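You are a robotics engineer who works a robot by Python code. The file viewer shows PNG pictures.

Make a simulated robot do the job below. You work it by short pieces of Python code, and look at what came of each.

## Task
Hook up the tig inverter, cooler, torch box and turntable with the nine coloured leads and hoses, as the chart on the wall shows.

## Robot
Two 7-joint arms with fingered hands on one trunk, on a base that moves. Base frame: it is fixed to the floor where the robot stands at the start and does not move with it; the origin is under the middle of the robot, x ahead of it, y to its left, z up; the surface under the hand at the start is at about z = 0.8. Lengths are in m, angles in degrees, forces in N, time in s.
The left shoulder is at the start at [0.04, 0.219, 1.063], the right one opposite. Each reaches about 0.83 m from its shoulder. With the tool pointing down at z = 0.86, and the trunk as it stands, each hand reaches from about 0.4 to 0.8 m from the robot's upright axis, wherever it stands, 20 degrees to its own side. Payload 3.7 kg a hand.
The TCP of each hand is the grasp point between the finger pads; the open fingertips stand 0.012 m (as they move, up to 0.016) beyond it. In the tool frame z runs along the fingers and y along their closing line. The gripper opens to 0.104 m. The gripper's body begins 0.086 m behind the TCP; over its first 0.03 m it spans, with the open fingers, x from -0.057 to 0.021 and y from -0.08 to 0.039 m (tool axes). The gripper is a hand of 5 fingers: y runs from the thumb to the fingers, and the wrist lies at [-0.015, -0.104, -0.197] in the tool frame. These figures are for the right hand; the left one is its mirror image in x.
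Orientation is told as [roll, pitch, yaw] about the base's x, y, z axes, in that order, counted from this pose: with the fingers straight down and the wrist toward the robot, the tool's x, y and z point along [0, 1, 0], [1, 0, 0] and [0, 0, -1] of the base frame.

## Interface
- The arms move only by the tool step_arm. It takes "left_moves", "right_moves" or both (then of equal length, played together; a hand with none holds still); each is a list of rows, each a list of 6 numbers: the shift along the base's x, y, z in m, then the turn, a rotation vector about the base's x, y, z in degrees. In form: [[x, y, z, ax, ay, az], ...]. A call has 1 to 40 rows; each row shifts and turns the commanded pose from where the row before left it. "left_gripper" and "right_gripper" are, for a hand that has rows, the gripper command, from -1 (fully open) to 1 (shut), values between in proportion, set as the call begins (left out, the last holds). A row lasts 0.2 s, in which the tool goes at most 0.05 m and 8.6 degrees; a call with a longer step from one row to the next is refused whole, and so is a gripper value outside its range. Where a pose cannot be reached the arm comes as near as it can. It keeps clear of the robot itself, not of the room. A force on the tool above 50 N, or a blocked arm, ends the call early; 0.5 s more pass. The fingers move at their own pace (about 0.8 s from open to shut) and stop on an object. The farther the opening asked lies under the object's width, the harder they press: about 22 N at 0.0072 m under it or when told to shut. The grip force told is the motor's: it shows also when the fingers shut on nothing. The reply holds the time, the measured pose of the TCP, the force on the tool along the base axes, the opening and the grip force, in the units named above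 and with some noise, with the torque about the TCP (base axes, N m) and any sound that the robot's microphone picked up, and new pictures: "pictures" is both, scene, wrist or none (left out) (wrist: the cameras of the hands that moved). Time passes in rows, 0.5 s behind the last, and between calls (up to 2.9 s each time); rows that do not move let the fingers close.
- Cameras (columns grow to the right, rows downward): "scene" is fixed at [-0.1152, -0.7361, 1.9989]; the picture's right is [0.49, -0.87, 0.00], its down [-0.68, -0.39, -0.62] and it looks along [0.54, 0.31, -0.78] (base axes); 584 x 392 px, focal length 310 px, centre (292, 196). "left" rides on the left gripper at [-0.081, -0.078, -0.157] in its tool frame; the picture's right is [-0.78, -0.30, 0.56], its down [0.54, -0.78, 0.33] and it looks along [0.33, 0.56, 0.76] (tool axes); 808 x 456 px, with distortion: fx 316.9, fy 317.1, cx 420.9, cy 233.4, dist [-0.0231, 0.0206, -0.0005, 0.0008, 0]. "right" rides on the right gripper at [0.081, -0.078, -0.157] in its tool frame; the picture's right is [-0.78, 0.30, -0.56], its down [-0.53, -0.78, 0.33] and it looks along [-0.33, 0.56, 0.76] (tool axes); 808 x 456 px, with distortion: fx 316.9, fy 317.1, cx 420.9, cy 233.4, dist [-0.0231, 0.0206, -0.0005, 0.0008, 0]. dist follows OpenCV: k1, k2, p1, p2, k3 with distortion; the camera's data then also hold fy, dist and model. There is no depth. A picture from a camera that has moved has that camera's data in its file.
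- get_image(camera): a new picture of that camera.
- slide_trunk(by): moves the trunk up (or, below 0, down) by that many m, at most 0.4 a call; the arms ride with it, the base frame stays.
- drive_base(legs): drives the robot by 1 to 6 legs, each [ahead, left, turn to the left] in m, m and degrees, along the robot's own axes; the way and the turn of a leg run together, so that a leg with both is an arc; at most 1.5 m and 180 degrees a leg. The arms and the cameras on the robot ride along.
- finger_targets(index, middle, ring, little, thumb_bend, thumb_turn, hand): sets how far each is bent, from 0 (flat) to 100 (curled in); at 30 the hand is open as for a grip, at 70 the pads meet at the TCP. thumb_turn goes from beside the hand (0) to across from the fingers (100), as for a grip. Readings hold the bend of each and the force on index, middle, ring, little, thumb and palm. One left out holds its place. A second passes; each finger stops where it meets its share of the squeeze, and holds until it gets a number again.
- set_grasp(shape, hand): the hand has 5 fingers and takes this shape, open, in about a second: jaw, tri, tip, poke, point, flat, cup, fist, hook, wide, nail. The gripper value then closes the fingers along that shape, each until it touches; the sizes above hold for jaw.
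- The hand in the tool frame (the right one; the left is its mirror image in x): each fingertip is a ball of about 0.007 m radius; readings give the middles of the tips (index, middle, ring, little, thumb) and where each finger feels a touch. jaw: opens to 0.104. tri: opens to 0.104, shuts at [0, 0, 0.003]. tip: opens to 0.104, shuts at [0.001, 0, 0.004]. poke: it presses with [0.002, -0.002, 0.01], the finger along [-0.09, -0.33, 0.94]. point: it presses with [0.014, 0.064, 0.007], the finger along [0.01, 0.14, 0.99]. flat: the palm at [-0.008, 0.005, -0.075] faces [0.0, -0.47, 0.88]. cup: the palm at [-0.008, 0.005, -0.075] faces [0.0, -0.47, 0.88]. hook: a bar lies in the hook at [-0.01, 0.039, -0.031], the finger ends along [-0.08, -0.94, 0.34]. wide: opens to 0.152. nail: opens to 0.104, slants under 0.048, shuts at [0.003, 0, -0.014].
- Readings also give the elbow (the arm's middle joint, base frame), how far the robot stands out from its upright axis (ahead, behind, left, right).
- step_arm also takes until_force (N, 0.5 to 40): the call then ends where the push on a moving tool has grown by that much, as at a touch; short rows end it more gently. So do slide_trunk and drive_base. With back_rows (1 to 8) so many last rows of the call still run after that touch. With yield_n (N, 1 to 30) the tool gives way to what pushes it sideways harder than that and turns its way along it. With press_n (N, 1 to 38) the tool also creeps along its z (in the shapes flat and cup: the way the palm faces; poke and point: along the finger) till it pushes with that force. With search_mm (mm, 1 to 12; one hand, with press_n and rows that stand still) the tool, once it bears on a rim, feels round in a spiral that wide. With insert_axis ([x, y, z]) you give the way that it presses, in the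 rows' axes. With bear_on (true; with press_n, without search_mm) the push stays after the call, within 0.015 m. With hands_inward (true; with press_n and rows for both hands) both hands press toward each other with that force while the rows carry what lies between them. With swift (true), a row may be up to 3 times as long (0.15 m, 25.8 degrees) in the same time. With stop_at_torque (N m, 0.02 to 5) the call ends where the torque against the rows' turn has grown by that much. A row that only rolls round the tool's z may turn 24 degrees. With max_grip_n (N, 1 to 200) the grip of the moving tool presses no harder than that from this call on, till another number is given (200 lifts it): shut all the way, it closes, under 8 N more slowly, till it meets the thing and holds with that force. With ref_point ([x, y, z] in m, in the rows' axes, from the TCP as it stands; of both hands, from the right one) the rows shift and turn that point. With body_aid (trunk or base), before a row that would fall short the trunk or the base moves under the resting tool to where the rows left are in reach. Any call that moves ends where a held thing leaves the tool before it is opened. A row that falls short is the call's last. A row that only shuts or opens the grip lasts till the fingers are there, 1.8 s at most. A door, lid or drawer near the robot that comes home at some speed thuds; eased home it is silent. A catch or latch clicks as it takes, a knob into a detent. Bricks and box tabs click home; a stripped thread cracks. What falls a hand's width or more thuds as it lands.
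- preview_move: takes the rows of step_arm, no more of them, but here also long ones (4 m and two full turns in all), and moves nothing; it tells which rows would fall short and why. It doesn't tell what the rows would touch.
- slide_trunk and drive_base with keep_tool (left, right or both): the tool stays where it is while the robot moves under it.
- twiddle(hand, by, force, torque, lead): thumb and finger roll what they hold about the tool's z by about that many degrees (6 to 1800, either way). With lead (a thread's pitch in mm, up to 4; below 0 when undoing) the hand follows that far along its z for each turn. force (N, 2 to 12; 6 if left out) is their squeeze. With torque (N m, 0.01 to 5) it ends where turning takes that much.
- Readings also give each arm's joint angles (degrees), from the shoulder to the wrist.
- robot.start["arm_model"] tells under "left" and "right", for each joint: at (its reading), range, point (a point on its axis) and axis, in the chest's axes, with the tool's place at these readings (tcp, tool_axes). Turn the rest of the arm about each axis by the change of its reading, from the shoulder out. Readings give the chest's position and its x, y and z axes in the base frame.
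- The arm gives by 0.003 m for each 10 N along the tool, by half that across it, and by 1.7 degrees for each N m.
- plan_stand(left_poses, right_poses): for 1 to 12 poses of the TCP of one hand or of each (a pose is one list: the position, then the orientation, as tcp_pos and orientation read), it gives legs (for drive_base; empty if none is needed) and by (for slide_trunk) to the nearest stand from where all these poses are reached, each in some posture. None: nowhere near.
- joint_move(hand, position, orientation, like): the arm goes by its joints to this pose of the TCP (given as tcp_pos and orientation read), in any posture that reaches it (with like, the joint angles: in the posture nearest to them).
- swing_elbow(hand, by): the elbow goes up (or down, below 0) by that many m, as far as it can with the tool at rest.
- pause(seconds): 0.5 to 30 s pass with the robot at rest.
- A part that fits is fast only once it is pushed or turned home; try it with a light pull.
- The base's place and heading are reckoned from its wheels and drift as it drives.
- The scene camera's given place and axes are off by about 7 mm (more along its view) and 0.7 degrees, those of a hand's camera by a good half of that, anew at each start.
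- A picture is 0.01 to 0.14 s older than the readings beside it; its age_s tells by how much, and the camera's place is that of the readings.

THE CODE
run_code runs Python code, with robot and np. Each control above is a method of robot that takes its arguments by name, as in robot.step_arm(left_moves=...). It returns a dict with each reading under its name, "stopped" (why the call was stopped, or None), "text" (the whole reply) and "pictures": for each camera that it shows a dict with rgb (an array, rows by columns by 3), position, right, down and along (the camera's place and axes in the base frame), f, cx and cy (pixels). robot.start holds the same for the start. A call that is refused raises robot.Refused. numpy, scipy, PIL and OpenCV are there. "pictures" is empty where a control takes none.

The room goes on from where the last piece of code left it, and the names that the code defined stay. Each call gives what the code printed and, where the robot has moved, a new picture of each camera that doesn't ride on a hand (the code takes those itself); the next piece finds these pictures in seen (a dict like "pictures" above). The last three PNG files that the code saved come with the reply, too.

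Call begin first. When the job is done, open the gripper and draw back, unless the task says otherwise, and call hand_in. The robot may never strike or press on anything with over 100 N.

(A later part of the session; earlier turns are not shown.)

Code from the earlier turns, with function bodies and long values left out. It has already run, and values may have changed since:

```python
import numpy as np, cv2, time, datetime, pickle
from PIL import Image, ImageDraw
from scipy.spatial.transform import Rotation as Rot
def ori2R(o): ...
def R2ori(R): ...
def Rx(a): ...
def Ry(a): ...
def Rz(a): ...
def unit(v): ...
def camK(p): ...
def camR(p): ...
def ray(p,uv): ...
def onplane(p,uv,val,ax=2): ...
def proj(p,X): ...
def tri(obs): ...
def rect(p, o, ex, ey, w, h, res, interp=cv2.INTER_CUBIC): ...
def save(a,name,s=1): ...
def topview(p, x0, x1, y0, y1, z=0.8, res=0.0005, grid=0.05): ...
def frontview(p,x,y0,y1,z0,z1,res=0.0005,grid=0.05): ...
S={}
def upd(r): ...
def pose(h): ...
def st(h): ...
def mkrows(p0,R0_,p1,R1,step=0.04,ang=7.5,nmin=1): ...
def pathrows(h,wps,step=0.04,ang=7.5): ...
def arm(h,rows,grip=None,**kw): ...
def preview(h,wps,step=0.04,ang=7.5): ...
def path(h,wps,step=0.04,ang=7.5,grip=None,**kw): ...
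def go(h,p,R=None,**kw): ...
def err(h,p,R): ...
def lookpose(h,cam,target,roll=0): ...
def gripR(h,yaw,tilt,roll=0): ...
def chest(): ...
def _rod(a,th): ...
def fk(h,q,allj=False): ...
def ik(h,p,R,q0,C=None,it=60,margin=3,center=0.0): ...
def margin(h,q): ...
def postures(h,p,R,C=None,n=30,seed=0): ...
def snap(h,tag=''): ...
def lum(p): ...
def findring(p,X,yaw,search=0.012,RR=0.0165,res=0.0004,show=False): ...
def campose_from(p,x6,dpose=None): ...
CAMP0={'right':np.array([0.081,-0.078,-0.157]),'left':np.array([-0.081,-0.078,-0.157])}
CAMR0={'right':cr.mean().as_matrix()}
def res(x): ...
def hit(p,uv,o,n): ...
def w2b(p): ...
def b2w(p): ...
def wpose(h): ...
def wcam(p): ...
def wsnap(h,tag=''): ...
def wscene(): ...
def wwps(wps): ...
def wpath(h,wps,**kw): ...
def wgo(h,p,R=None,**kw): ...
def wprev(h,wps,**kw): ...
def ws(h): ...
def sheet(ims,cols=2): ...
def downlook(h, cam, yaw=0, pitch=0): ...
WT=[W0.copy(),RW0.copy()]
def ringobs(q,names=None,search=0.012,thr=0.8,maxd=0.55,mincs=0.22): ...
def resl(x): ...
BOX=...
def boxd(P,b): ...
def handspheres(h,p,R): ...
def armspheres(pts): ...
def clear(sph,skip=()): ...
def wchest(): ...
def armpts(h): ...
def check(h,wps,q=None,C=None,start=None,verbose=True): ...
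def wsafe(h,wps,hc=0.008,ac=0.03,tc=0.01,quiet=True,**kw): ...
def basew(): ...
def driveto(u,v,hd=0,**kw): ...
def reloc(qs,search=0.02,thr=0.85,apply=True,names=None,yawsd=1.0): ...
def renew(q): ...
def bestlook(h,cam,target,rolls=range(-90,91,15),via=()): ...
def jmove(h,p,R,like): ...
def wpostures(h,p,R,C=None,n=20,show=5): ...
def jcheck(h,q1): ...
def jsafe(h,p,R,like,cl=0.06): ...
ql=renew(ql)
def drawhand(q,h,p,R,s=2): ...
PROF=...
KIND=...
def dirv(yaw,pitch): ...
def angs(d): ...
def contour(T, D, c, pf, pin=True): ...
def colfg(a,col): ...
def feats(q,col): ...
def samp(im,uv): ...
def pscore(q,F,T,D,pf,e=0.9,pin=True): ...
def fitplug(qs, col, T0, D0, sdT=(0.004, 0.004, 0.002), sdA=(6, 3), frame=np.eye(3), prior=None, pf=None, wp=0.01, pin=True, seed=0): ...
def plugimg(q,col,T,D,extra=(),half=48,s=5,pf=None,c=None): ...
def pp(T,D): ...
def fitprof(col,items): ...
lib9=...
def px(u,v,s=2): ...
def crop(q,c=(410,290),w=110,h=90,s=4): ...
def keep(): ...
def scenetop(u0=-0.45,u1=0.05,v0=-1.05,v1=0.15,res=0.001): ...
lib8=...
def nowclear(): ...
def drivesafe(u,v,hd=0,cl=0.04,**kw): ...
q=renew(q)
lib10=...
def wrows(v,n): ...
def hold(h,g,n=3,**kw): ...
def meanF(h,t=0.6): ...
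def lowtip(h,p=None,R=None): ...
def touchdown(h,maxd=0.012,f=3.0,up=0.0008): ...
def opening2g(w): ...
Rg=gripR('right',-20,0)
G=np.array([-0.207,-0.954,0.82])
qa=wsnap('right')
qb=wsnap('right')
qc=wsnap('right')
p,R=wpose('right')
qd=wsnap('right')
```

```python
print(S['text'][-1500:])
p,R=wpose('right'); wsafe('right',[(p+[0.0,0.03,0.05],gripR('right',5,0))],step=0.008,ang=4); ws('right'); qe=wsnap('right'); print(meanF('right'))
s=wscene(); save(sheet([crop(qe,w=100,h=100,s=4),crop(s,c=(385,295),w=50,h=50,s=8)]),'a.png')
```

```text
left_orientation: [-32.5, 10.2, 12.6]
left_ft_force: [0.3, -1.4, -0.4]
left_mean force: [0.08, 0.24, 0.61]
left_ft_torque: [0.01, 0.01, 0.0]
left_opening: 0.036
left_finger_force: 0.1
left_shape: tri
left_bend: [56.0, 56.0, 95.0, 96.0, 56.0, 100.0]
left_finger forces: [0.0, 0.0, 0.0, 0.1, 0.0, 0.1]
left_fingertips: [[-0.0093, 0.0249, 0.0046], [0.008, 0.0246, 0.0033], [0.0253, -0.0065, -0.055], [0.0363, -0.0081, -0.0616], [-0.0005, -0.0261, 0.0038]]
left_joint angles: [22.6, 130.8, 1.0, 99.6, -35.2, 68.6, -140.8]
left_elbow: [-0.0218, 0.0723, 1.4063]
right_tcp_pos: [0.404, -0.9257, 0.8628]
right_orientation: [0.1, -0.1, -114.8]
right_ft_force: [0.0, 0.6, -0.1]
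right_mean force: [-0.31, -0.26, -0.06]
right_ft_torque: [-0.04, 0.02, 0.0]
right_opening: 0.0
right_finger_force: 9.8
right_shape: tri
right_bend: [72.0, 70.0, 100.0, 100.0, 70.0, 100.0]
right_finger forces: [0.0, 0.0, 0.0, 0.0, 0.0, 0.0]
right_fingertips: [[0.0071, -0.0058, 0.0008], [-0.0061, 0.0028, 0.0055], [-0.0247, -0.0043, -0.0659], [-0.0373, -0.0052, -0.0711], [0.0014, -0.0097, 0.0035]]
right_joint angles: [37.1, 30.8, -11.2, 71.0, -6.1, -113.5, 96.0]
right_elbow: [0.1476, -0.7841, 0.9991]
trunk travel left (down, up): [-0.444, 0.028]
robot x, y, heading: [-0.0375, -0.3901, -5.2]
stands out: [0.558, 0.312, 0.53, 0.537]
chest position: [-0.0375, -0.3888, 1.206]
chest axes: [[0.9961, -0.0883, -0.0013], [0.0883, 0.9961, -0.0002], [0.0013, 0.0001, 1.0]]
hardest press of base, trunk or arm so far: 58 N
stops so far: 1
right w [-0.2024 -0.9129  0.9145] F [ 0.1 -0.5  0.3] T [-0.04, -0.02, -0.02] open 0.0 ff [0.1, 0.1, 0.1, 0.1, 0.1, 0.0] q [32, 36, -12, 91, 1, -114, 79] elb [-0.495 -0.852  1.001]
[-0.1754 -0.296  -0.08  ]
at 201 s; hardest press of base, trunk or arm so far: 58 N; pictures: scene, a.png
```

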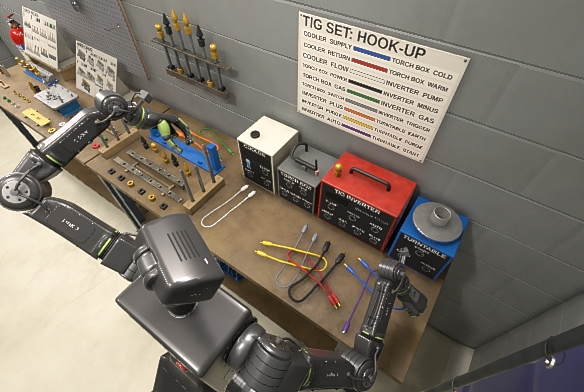

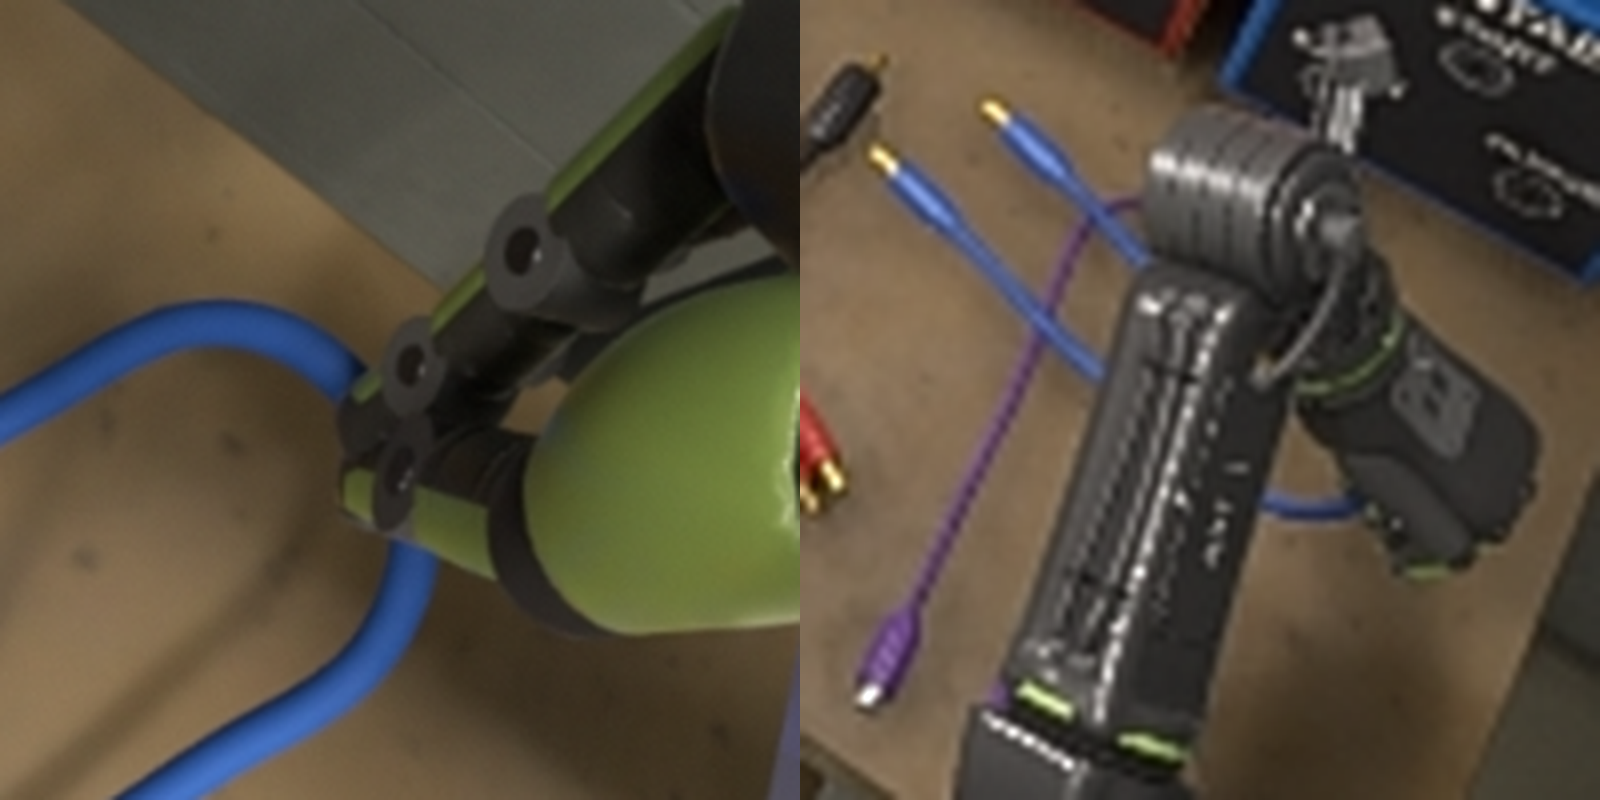

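```python
wsafe('right',[([-0.19,-0.85,1.02],gripR('right',45,5)),([-0.17,-0.78,1.14],gripR('right',80,10)),([-0.17,-0.74,1.19],gripR('right',90,10))],step=0.015,ang=5,quiet=False); ws('right'); print(meanF('right'))
qe=wsnap('right'); s=wscene(); save(sheet([qe['rgb'],crop(s,c=(370,265),w=90,h=76,s=3)]),'a.png')
```

```text
check right hand (0.125, 'cam', 'inv') arm (0.106, 'upper', 'screen') tip (0.116, 'tcp', 'table') ikerr 0.000 margin 1 [67, 38, -14, 98, 54, -114, 27]
right w [-0.171  -0.7399  1.1881] F [-0.1 -0.6  0.8] T [0.01, -0.01, 0.0] open 0.0 ff [0.0, 0.0, 0.0, 0.0, 0.0, 0.0] q [73, 49, -29, 99, 66, -102, 34] elb [-0.441 -0.902  1.165]
[ 0.2918  0.2257 -1.03  ]
at 208 s; hardest press of base, trunk or arm so far: 58 N; pictures: scene, a.png
```

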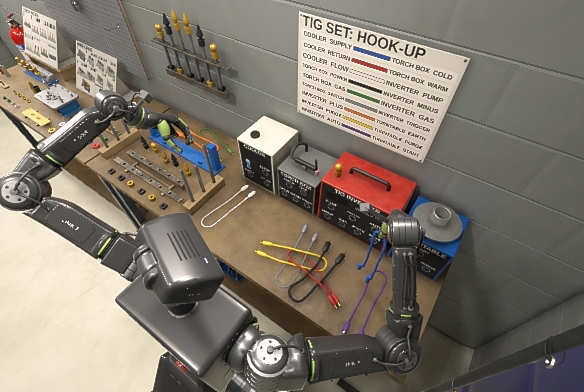

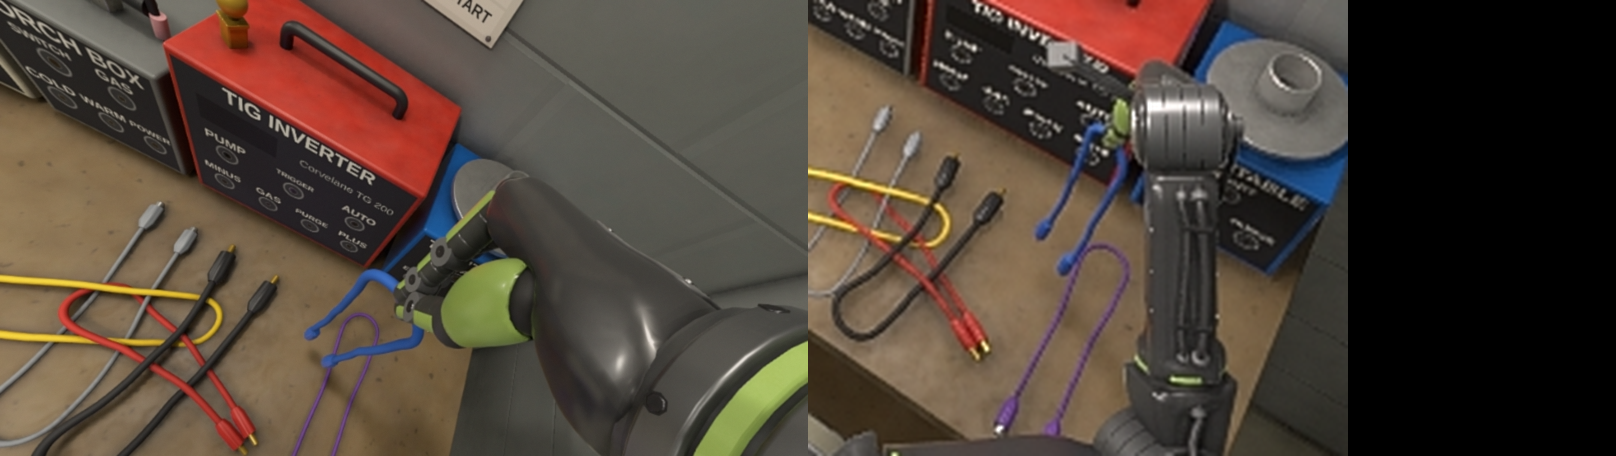

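```python
drivesafe(-0.69,0.10,0); ws('right'); upd(robot.pause(seconds=1.5))
qe=wsnap('right'); reloc([qe],search=0.025); qe=renew(qe); ws('right')
s=wscene(); save(sheet([qe['rgb'],crop(s,c=(260,200),w=90,h=76,s=3)]),'a.png')
```

```text
drive clearance (0.136, 'right upper', 'screen')
base [-0.692  0.107  0.293]
right w [-0.1756 -0.1844  1.1861] F [-0.3  0.9 -0.3] T [0.0, -0.01, 0.02] open 0.0 ff [0.0, 0.0, 0.0, 0.1, 0.1, 0.0] q [73, 49, -29, 99, 66, -102, 34] elb [-0.442 -0.346  1.163]
reloc: too few rings 1
right w [-0.1757 -0.1829  1.189 ] F [ 0.   0.  -1.7] T [-0.03, -0.02, 0.03] open 0.0 ff [0.0, 0.0, 0.0, 0.0, 0.0, 0.0] q [73, 49, -29, 99, 66, -102, 34] elb [-0.442 -0.346  1.163]
at 217 s; hardest press of base, trunk or arm so far: 58 N; pictures: scene, a.png
```

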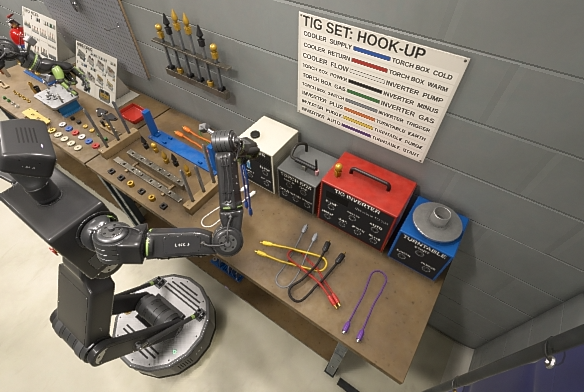

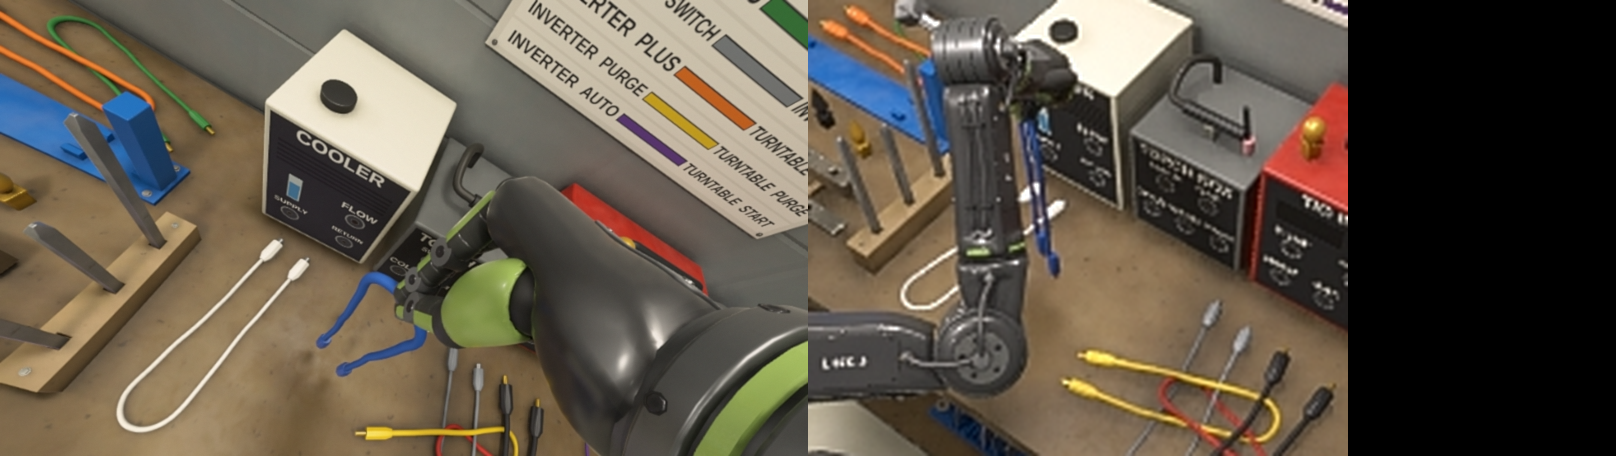

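```python
lib10+=r'''
def laypath(tip,yaw,L,R0_,R1=None,zend=0.822):
    d=-dirv(yaw,0); tip=np.array([tip[0],tip[1],0.]); w=[]
    pts=[(0,L+0.012),(0.035,L-0.012),(0.10,L-0.04),(0.17,L*0.72),(L*0.76,L*0.48),(L*0.93,L*0.2),(L-0.003,zend-0.805)]
    for k,(du,h) in enumerate(pts):
        R=R0_ if R1 is None else Rot.from_rotvec(Rot.from_matrix(R1@R0_.T).as_rotvec()*k/(len(pts)-1)).as_matrix()@R0_
        w.append((tip+d*du+[0,0,0.805+h],R))
    return w
'''
open('lib10.py','w').write(lib10); exec(lib10)
w=laypath([-0.05,-0.19],0,0.305,gripR('right',90,0))
wsafe('right',[(w[0][0]+[-0.01,0,0.03],w[0][1])],step=0.015,quiet=False); upd(robot.pause(seconds=2)); qa=wsnap('right')
wsafe('right',w[:4],step=0.015,quiet=False); qb=wsnap('right')
save(sheet([qa['rgb'],qb['rgb']]),'a.png')
```

```text
check right hand (0.115, 'knuck', 'torchtop') arm (0.265, 'fore', 'torchtop') tip (0.093, 'tcp', 'cooler') ikerr 0.000 margin 13 [81, 36, -42, 72, 51, -92, 19]
check right hand (0.085, 'knuck', 'torchtop') arm (0.237, 'fore', 'torchtop') tip (0.063, 'tcp', 'cooler') ikerr 0.000 margin 24 [46, 62, -33, 119, 55, -85, 41]
at 230 s; hardest press of base, trunk or arm so far: 58 N; pictures: scene, a.png
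```

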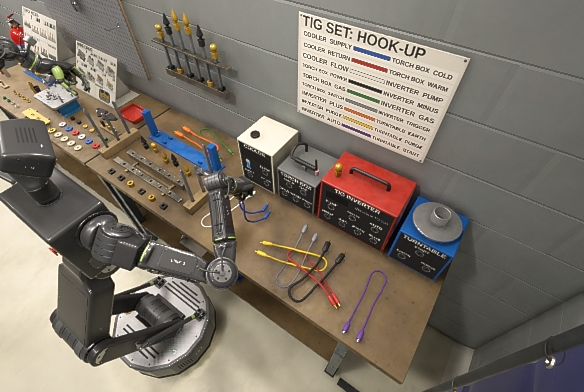

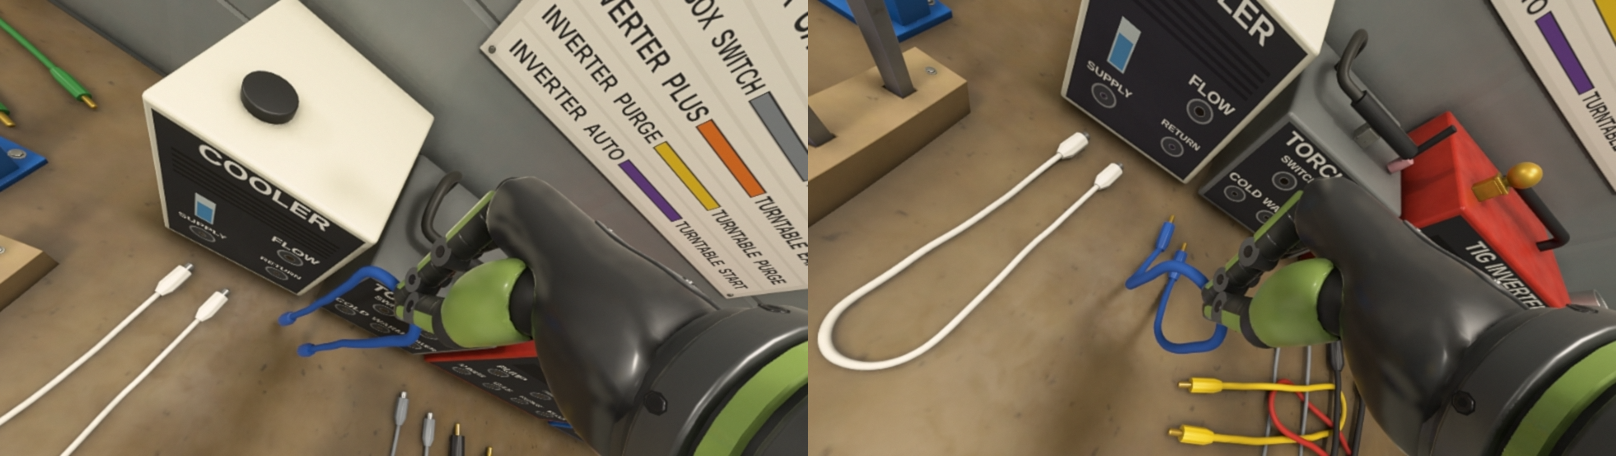

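```python
w[-1]=(np.array([-0.335,-0.19,0.835]),gripR('right',90,0))
wsafe('right',w[4:],step=0.015,quiet=False); ws('right'); qa=wsnap('right')
hold('right',opening2g(0.035),3)
p,R=wpose('right'); wsafe('right',[(p+[0,0,0.05],R),([-0.22,-0.24,0.96],gripR('right',80,5))],step=0.02,tc=0); qb=wsnap('right'); reloc([qb]); qb=renew(qb)
save(sheet([qa['rgb'],qb['rgb']]),'a.png')
```

```text
check right hand (0.064, 'curl', 'table') arm (0.188, 'fore', 'table') tip (0.024, 'tcp', 'table') ikerr 0.000 margin 10 [7, 75, -42, 130, 20, -55, 66]
right w [-0.334  -0.1925  0.8355] F [-1.1 -0.2 -0.3] T [0.0, 0.02, -0.01] open 0.0 ff [0.0, 0.1, 0.0, 0.0, 0.0, 0.1] q [8, 75, -43, 130, 21, -55, 67] elb [-0.626 -0.415  1.122]
reloc n=8 rms 0.06 px  du -1.8 dv 10.4 mm yaw 0.26 dz 2.3 ['COLD', 'FLOW', 'PUMP', 'RETURN', 'SUPPLY', 'SWITCH', 'TGAS', 'WARM']
at 240 s; hardest press of base, trunk or arm so far: 58 N; pictures: scene, a.png
```

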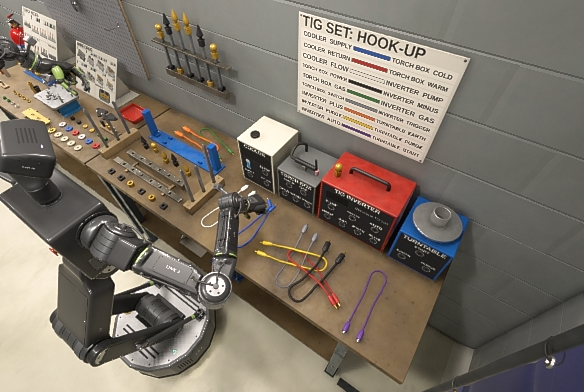

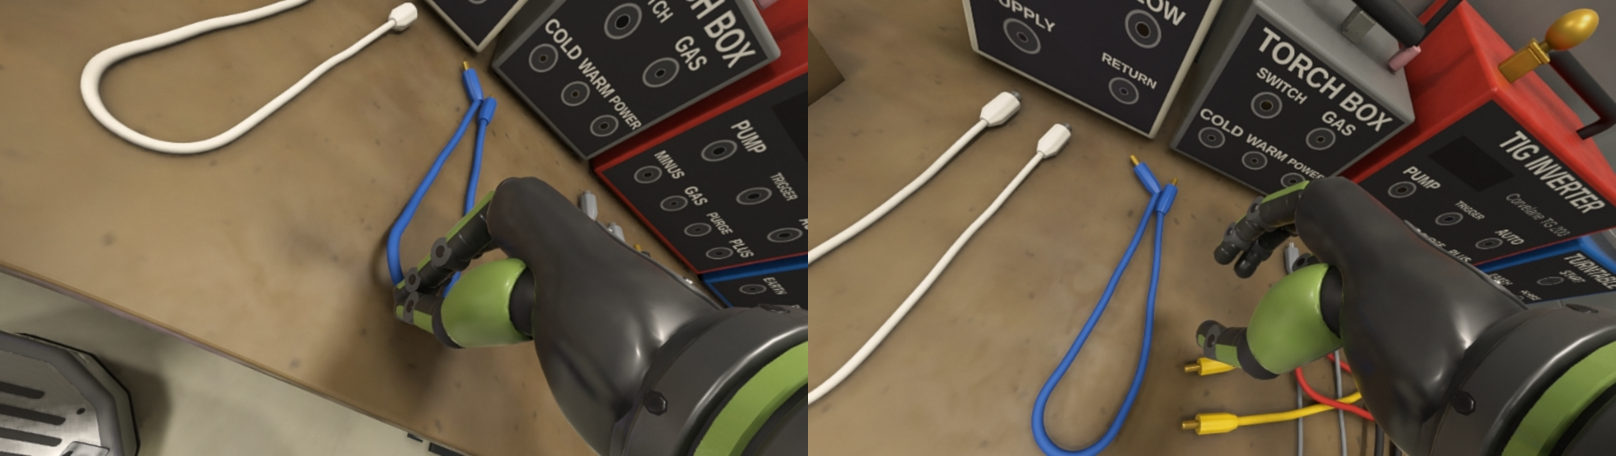

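```python
wsafe('right',[([-0.12,-0.22,0.90],gripR('right',45,15))],quiet=False); qc=wsnap('right'); reloc([qc],apply=False)
save(sheet([topview(q,-0.2,0.0,-0.32,-0.10,z=0.8085,res=0.0003,grid=0.02) for q in (qb,qc)]),'a.png')
```

```text
check right hand (0.093, 'knuck', 'torch') arm (0.187, 'upper', 'table') tip (0.089, 'tcp', 'table') ikerr 0.000 margin 30 [38, 44, -37, 96, 23, -81, 81]
reloc n=8 rms 0.12 px  du 0.7 dv -0.1 mm yaw -0.11 dz -1.1 ['COLD', 'FLOW', 'POWER', 'PUMP', 'RETURN', 'SWITCH', 'TGAS', 'WARM']
at 242 s; hardest press of base, trunk or arm so far: 58 N; pictures: scene, a.png
```

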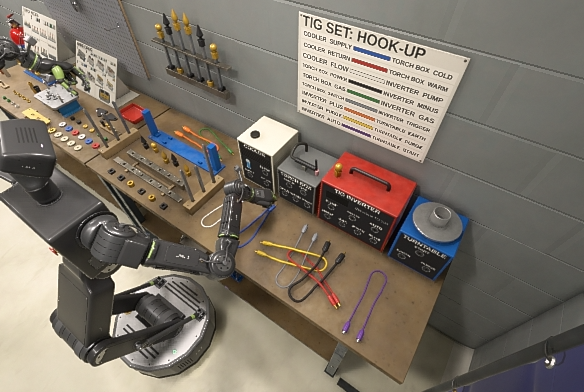

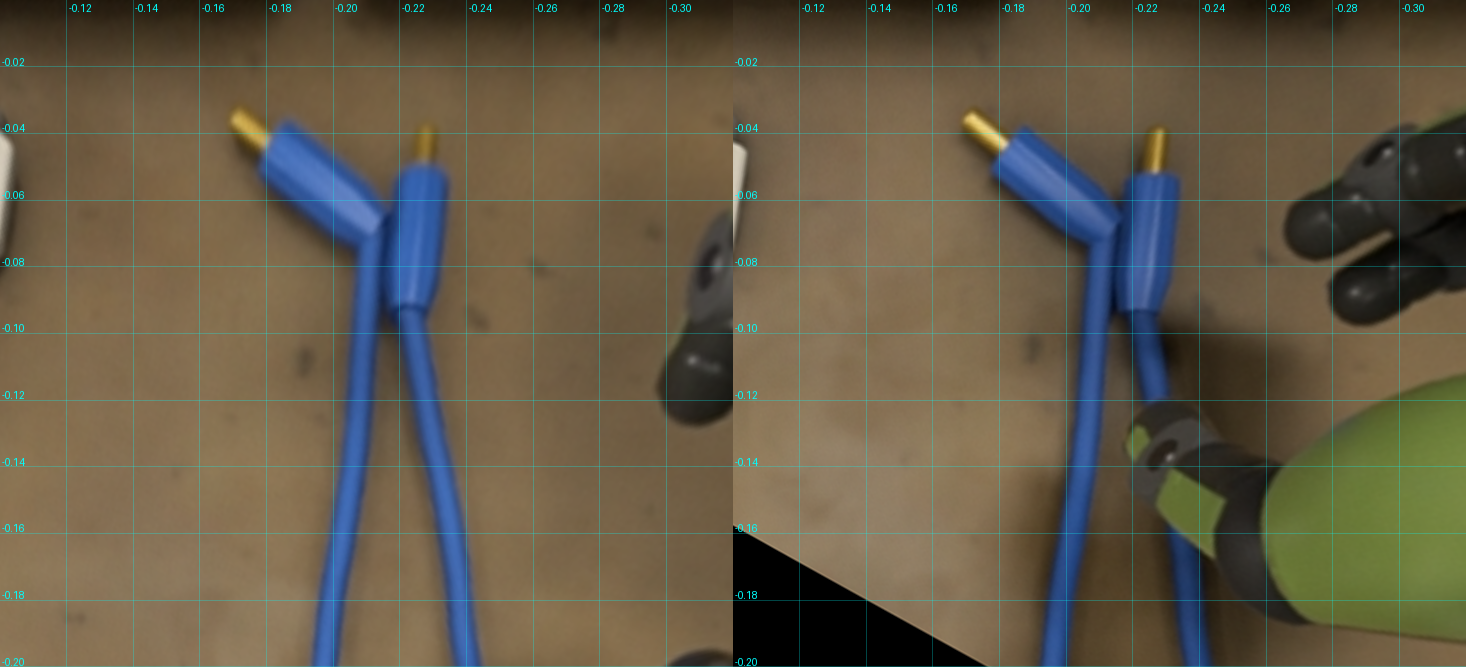

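```python
lib11=r'''
SG=dict(hose=0.035,power=0.042,signal=0.031)
def grasppose(h,col,T,D,tilt=30,roll=-6,sg=None,usepitch=0.0):
    yaw,pit=angs(D); sg=sg or SG[KIND[col]]
    R=gripR(h,yaw,tilt+usepitch*pit,roll if h=='right' else -roll)
    c=np.array(T)-np.array(D)*sg
    return c-R@[0,0,0.003],R
def plugtable(qs,col,tip,yaw,z=None,sdT=0.004,sdz=0.0015,sdy=6,sdp=3,show=True):
    rb=PROF[KIND[col]][2]; T0=np.array([tip[0],tip[1],z or 0.8+rb])
    T,D,s=fitplug(qs,col,T0,dirv(yaw,0),sdT=(sdT,sdT,sdz),sdA=(sdy,sdp))
    if show: print(col,pp(T,D),'score %.2f'%s)
    return T,D
def hover(h,col,T,D,tilt=30,roll=-6,sg=None,up=0.035,w=None,via=(),**kw):
    G,R=grasppose(h,col,T,D,tilt,roll,sg); w=w or 2*PROF[KIND[col]][2]+0.014
    wsafe(h,list(via)+[(G+[0,0,up],R)],grip=opening2g(w),quiet=False,step=0.025,**kw); ws(h)
    return wsnap(h,'hover')
def tipsat(h,G,R): return np.array(S[h+'_fingertips'])[[0,1,4]]@R.T+G
def take(h,col,T,D,tilt=30,roll=-6,sg=None,N=20,lift=0.03,ontable=True,hc=0.004,zoff=0.0):
    G,R=grasppose(h,col,T,D,tilt,roll,sg)
    low=lowtip(h,G,R).min()
    if ontable: G[2]+=0.8075-low
    else: G[2]+=max(zoff,0.8075-low)
    wsafe(h,[(G+[0,0,0.012],R),(G,R)],step=0.008,tc=-1,hc=hc)
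    if ontable: touchdown(h,0.011,f=2.5,up=0.0005)
    qa=wsnap(h,'pregrasp')
    hold(h,1,4,max_grip_n=N); ws(h); print('tips',np.array(S[h+'_fingertips'])[[0,1,4]].tolist())
    p,R=wpose(h); IH[h]=dict(col=col,T=R.T@(T-p),D=R.T@D)
    if lift: wgo(h,p+[0,0,lift],R,step=0.008); ws(h)
    return qa
IH={}
def inhand(h,q=None,sd=(0.003,0.0015,0.003),sdA=(3,7),wc=0.25,pin=True,others=()):
    q=q or wsnap(h,'inhand'); p,R=q['wtcp']; I=IH[h]; col=I['col']; pf=PROF[KIND[col]]
    T0=p+R@I['T']; D0=R@I['D']; tips=q['tips'][[0,1,4]]@R.T+p
    yv=R[:,1]-D0*(R[:,1]@D0); yv=unit(yv); fr=np.array([D0,yv,np.cross(D0,yv)]).T
    def prior(T,D):
        c=0; ds=[]
        for t in tips:
            s=((T-t)*D).sum(1); d=np.linalg.norm(T-D*s[:,None]-t,axis=1)
            r=np.interp(s,[pf[0]+pf[3],pf[0]+pf[3]+pf[4]],[pf[2],pf[5]]); ds.append(d-r-0.0068)
        ds=np.array(ds); w=(np.array(S[h+'_finger forces'])[[0,1,4]]>0.8)*1.0
        return 0.02*wc*4*((ds/0.001)**2*w[:,None]).sum(0).clip(0,30)
    T,D,s=fitplug([q]+list(others),col,T0,D0,sdT=sd,sdA=sdA,frame=fr,prior=prior,wp=0.004,pin=pin)
    dT=R.T@(T-T0); I['T']=R.T@(T-p); I['D']=R.T@D
    gaps=[float(np.linalg.norm(np.cross(T-t,D))*1e3) for t in tips]; ss=[float((T-t)@D*1e3) for t in tips]
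    print('inhand',I['T'].round(4),'tilt %.1f skew %.1f'%(np.degrees(np.arctan2(I['D'][2],abs(I['D'][0]))),np.degrees(np.arcsin(I['D'][1]))),'moved mm',(dT*1e3).round(1),'score %.2f'%s,'gaps',np.round(gaps,1),'s',np.round(ss,1),'| world',pp(T,D))
    return q,T,D
def toolfor(h,tip,roll=0,yaw=0,pitch=0):
    # hand pose that puts the held plug's tip there; roll 0 = closing line level
    I=IH[h]; d=I['D']; y=unit(np.array([0,1,0.])-d*d[1]); A=np.array([d,y,np.cross(d,y)]).T
    sg=-1 if h=='right' else 1
    B=Rz(yaw)@Ry(-pitch)@Rx(roll)@np.array([[1,0,0],[0,sg,0],[0,0,sg]]).T
    R=B@A.T; return np.array(tip)-R@I['T'],R
'''
open('lib11.py','w').write(lib11); exec(lib11)
TA,DA=plugtable([qb,qc],'blue',[-0.035,-0.170],52); TB,DB=plugtable([qb,qc],'blue',[-0.039,-0.228],-5)
qh=hover('right','blue',TA,DA,w=0.028)
TA,DA=plugtable([qh,qc,qb],'blue',TA,angs(DA)[0])
G,R=grasppose('right','blue',TA,DA); tp=tipsat('right',G,R); print(tp)
save(sheet([plugimg(q,'blue',TA,DA,extra=tp) for q in (qb,qc,qh)],3),'a.png')
```

```text
blue tip [-0.0355 -0.171   0.8084] yaw 50.6 pitch -0.2 score 1.00
blue tip [-0.0404 -0.2279  0.8085] yaw -7.8 pitch 0.8 score 0.75
check right hand (0.044, 'knuck', 'torch') arm (0.143, 'fore', 'table') tip (0.035, 'tcp', 'table') ikerr 0.000 margin 39 [33, 39, -37, 82, 16, -49, 82]
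right w [-0.0605 -0.1986  0.8476] F [ 0.3 -0.7 -0.1] T [0.0, 0.01, 0.0] open 0.0282 ff [0.0, 0.1, 0.0, 0.1, 0.0, 0.1] q [32, 39, -37, 83, 16, -50, 82] elb [-0.501 -0.308  1.001]
blue tip [-0.0355 -0.1707  0.8082] yaw 51.0 pitch -0.1 score 0.93
[[-0.0364 -0.2038  0.8145]
 [-0.0458 -0.2172  0.8054]
 [-0.0738 -0.1839  0.8056]]
at 244 s; hardest press of base, trunk or arm so far: 58 N; pictures: scene, a.png
```

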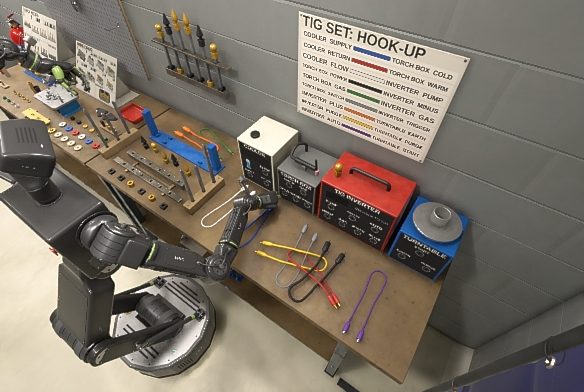

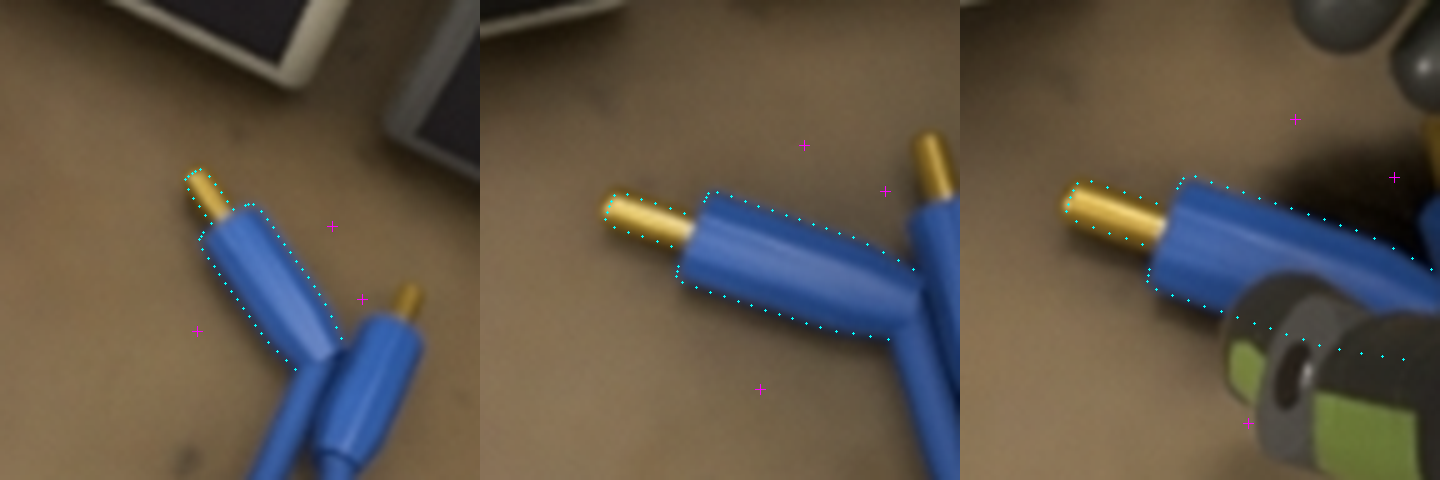

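```python
hold('right',opening2g(0.0235),2)
qa=take('right','blue',TA+[-0.0008,0.0006,0],DA)
q,T,D=inhand('right')
save(sheet([plugimg(qa,'blue',TA,DA,half=56),plugimg(q,'blue',T,D,half=56)],2),'a.png')
```

```text
STOPPED: stopped in row 9 (right hand): the force on the tool changed by as much as was asked; the commanded pose now lies on the row's line, as far along as the tool got
touch True tips low [0.8102 0.8009 0.8041]
STOPPED: stopped in row 1 (right hand): the held thing left the tool; the commanded pose is now the measured one
right w [-0.0584 -0.1982  0.8155] F [ 0.4 -0.3  2.6] T [0.02, -0.03, 0.04] open 0.0089 ff [9.6, 11.3, 0.0, 0.1, 18.7, 0.0] q [32, 37, -38, 78, 14, -45, 83] elb [-0.503 -0.302  0.995]
tips [[0.0081, 0.011, 0.0039], [-0.009, 0.0137, 0.0044], [-0.0002, -0.0109, 0.0028]]
right w [-0.0589 -0.2     0.8422] F [ 0.8 -0.5  0.6] T [0.0, 0.0, -0.03] open 0.0091 ff [5.4, 7.9, 0.0, 0.0, 13.1, 0.1] q [33, 38, -37, 82, 16, -49, 82] elb [-0.503 -0.309  1.   ]
inhand [0.029  0.0009 0.0247] tilt 21.4 skew 0.7 moved mm [1.6 2.1 0.7] score 0.55 gaps [15.2 13.7 15. ] s [26.9 42.8 35.3] | world tip [-0.035  -0.171   0.8354] yaw 51.1 pitch 8.6
at 253 s; hardest press of base, trunk or arm so far: 58 N; pictures: scene, a.png
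```

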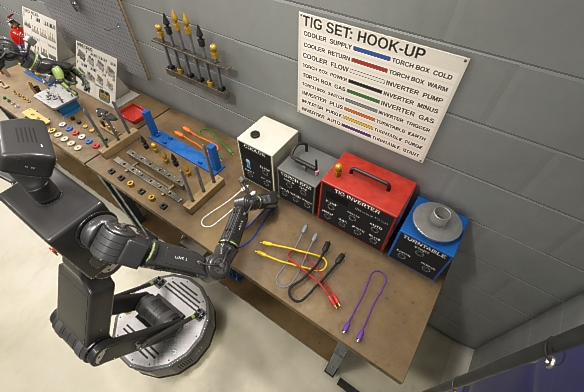

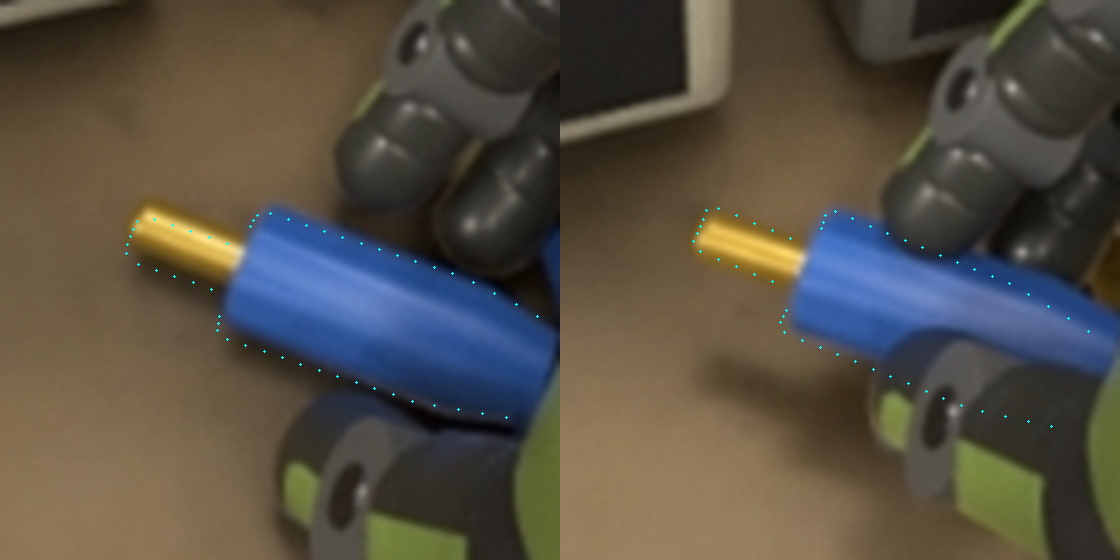

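```python
lib8+=r'''
def lookpix(h,cam,target,pix,roll):
    a=unit(np.array(target)-cam); r=unit(np.cross(a,[0,0,1])); d=np.cross(a,r); C=np.array([r,d,a]).T@Rz(roll)
    n=unit([(pix[0]-420.9)/317,(pix[1]-233.4)/317,1]); ax=np.cross(n,[0,0,1]); Q=Rot.from_rotvec(unit(ax)*np.arcsin(np.linalg.norm(ax))).as_matrix()
    R=C@Q@CAMR0[h].T; return np.array(cam)-R@CAMP0[h],R
def bestpix(h,cams,target,pix=None,rolls=range(-90,91,30),via=()):
    pix=pix or ((600,230) if h=='left' else (240,230)); best=None; o='left' if h=='right' else 'right'
    oth=handspheres(o,*wpose(o))+armspheres(armpts(o))+[('tcp',wpose(o)[0],0.04)]; OP=np.array([s[1] for s in oth]); Or=np.array([s[2] for s in oth])
    for cam in cams:
      for ro in rolls:
        tp,tR=lookpix(h,np.array(cam,float),target,pix,ro)
        dd=min((np.linalg.norm(OP-c,axis=1)-Or-r).min() for n,c,r in handspheres(h,tp,tR)+[('tcp',tp,0.035)])
        if dd<0.03: continue
        c=check(h,list(via)+[(tp,tR)],verbose=False)
        if c['err']>0.002 or c['hand'][0]<0.025 or c['arm'][0]<0.05 or c['tip'][0]<0.04: continue
        sc=min(margin(h,c['q']),30)+min(c['margin'],15)+100*min(c['arm'][0],0.1)-abs(ro)*0.03
        if best is None or sc>best[0]: best=(sc,ro,tp,tR,cam)
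    if best is None: raise RuntimeError('no view')
    print('view',best[1],best[4]); return best[2],best[3]
'''
open('lib8.py','w').write(lib8); exec(lib8)
PROF['hose'][2]=0.008
p,R=wpose('right'); wsafe('right',[([-0.10,-0.20,0.90],R),([-0.20,-0.16,1.08],gripR('right',75,30,10))],step=0.02,quiet=False); ws('right')
q,T,D=inhand('right'); ws('left')
tp,tR=bestpix('left',[[-0.25,0.14,1.20],[-0.2,0.14,1.22],[-0.3,0.13,1.2]],T)
wsafe('left',[(tp,tR)],quiet=False); ql=wsnap('left'); q=wsnap('right')
save(sheet([plugimg(q,'blue',T,D,half=56),plugimg(ql,'blue',T,D,half=40,s=7)],2),'a.png')
```

```text
check right hand (0.054, 'knuck', 'torch') arm (0.152, 'fore', 'table') tip (0.046, 'tcp', 'table') ikerr 0.000 margin 31 [49, 60, -26, 111, 72, -83, 64]
right w [-0.203  -0.1571  1.0834] F [-0.6 -0.7 -1.3] T [-0.04, -0.01, 0.03] open 0.0094 ff [4.7, 8.6, 0.1, 0.0, 13.3, 0.0] q [49, 59, -26, 112, 71, -85, 64] elb [-0.511 -0.385  1.111]
inhand [ 0.0295 -0.0002  0.0216] tilt 17.3 skew -1.4 moved mm [ 0.5 -1.1 -3.1] score 0.55 gaps [15.3 13.2 14.7] s [26.1 42.2 33.7] | world tip [-0.1951 -0.1222  1.0791] yaw 74.5 pitch 12.7
left w [-0.3314  0.4429  1.3274] F [ 0.6 -0.1 -0.2] T [-0.02, 0.02, -0.04] open 0.036 ff [0.1, 0.0, 0.0, 0.1, 0.0, 0.0] q [23, 131, 1, 100, -35, 68, -141] elb [-0.715  0.558  1.406]
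Traceback (most recent call last):
  File "code45", line 26, in <module>
    tp,tR=bestpix('left',[[-0.25,0.14,1.20],[-0.2,0.14,1.22],[-0.3,0.13,1.2]],T)
          ~~~~~~~^^^^^^^^^^^^^^^^^^^^^^^^^^^^^^^^^^^^^^^^^^^^^^^^^^^^^^^^^^^^^^^
RuntimeError: no view
at 258 s; hardest press of base, trunk or arm so far: 58 N; pictures: scene
```

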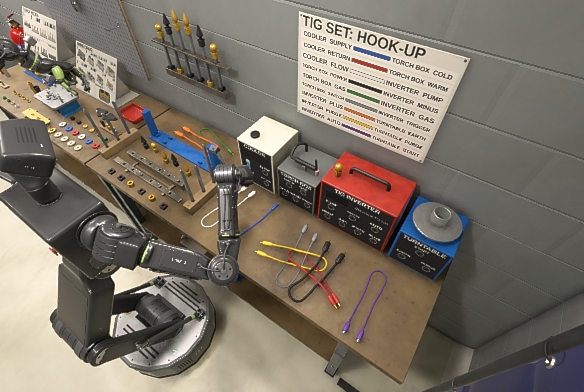

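```python
im1=plugimg(q,'blue',T,D,half=56)
q,T,D=inhand('right')
tp,tR=toolfor('right',[-0.10,-0.15,0.85],roll=0,yaw=40)
wsafe('right',[(tp,tR)],step=0.02,quiet=False); q,T,D=inhand('right')
tp,tR=toolfor('right',[-0.10,-0.15,0.815],roll=0,yaw=40)
wsafe('right',[(tp,tR)],step=0.01,tc=0); touchdown('right',0.01,f=2.0,up=0)
hold('right',opening2g(0.026),2); p,R=wpose('right'); wgo('right',p+[0,0,0.05],R,step=0.015)
upd(robot.set_grasp(shape='tip',hand='right')); hold('right',opening2g(0.03),2)
qb=wsnap('right'); TA,DA=plugtable([qb],'blue',[-0.10,-0.15],40)
save(sheet([im1,plugimg(qb,'blue',TA,DA,half=56),np.array(topview(qb,-0.36,0.0,-0.36,-0.05,z=0.8085,res=0.00064))],3),'a.png')
```

```text
inhand [ 0.0298 -0.001   0.0197] tilt 13.7 skew -3.0 moved mm [ 0.3 -0.8 -1.9] score 0.55 gaps [15.1 13.3 14.9] s [25.4 42.  32.6] | world tip [-0.1954 -0.1231  1.0808] yaw 75.5 pitch 16.6
check right hand (0.084, 'curl', 'table') arm (0.153, 'fore', 'rod3') tip (0.051, 'tcp', 'table') ikerr 0.000 margin 27 [41, 38, -49, 95, 16, -87, 96]
inhand [ 0.0287 -0.0013  0.0209] tilt 15.1 skew -3.0 moved mm [-1.2 -0.3  1.2] score 0.49 gaps [14.8 13.6 15. ] s [25.6 40.9 32.1] | world tip [-0.0988 -0.1524  0.8484] yaw 39.8 pitch -1.8
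STOPPED: stopped in row 4 (right hand): the held thing left the tool; the commanded pose is now the measured one
Traceback (most recent call last):
  File "code46", line 7, in <module>
    wsafe('right',[(tp,tR)],step=0.01,tc=0); touchdown('right',0.01,f=2.0,up=0)
    ~~~~~^^^^^^^^^^^^^^^^^^^^^^^^^^^^^^^^^^
RuntimeError: stopped: stopped in row 4 (right hand): the held thing left the tool; the commanded pose is now the measured one
at 263 s; hardest press of base, trunk or arm so far: 58 N; pictures: scene
```

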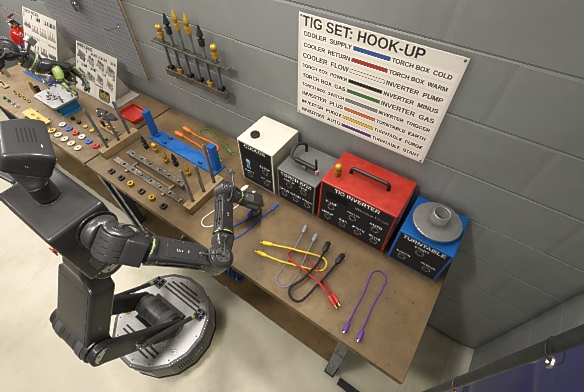

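```python
print(S['text'][:200]); ws('right'); print(S['right_fingertips'],S['right_finger_force'])
qa=wsnap('right')
save(sheet([crop(qa,w=70,h=70),qa['rgb']],2),'a.png')
```

```text
clock: 262.5
left_tcp_pos: [0.3899, 0.4772, 1.3278]
left_orientation: [-32.6, 10.3, 13.1]
left_ft_force: [0.6, 1.0, -0.4]
left_ft_torque: [-0.03, -0.02, -0.04]
left_opening: 0.036
left_finger_force: 0
right w [-0.1255 -0.171   0.8461] F [ 0.7 -0.   1.5] T [0.0, -0.01, 0.0] open 0.0 ff [0.0, 0.0, 0.0, 0.1, 0.1, 0.0] q [41, 38, -50, 93, 15, -85, 98] elb [-0.474 -0.303  1.018]
[[0.0091, 0.0057, 0.0038], [-0.0091, 0.004, 0.0032], [-0.0253, -0.0072, -0.0557], [-0.0361, -0.0085, -0.062], [-0.0005, -0.0064, 0.0026]] 0.1
at 265 s; hardest press of base, trunk or arm so far: 58 N; pictures: scene, a.png
```

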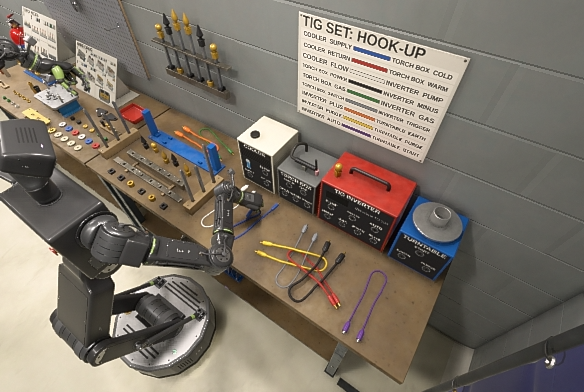

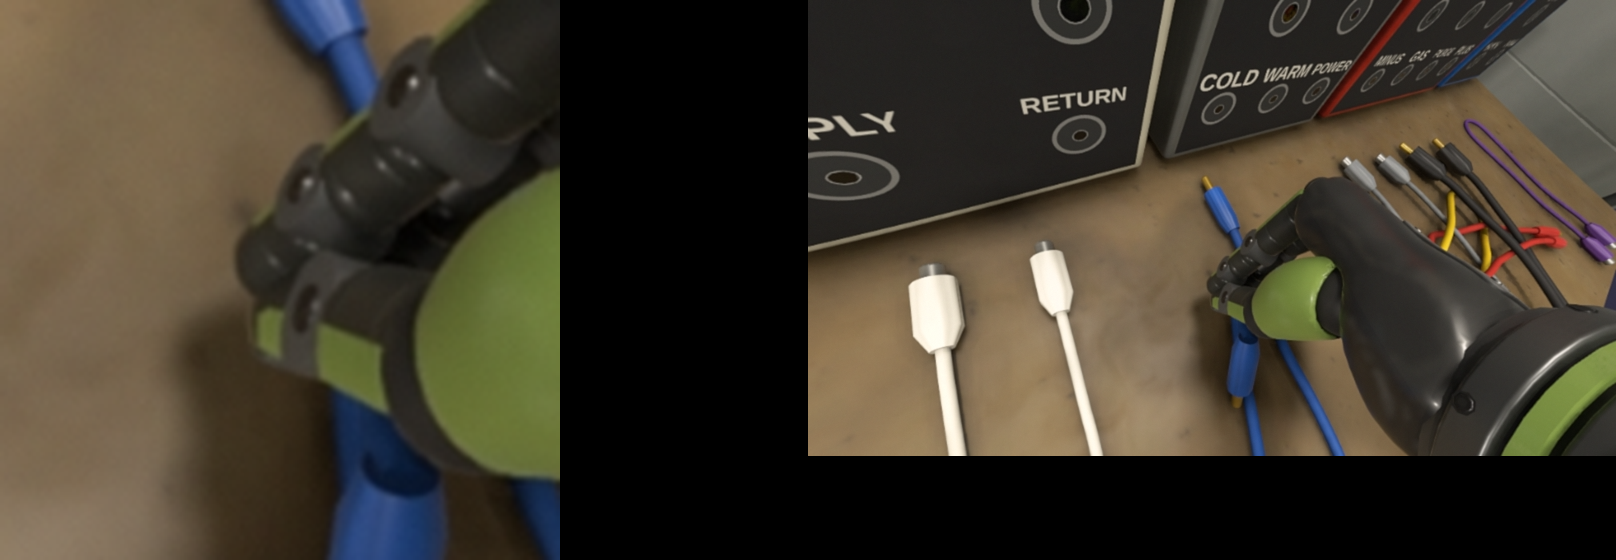

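```python
hold('right',opening2g(0.03),2); p,R=wpose('right'); wgo('right',p+[0,0,0.06],R,step=0.015)
upd(robot.set_grasp(shape='tip',hand='right')); hold('right',opening2g(0.03),2)
wsafe('right',[([-0.22,-0.24,0.92],gripR('right',90,10))],quiet=False)
qb=wsnap('right')
save(topview(qb,-0.40,0.0,-0.36,-0.0,z=0.8085,res=0.0005),'a.png')
```

```text
check right hand (0.108, 'knuck', 'torch') arm (0.172, 'fore', 'rod3') tip (0.098, 'tcp', 'table') ikerr 0.000 margin 25 [33, 74, -43, 110, 61, -51, 39]
at 275 s; hardest press of base, trunk or arm so far: 58 N; pictures: scene, a.png
```

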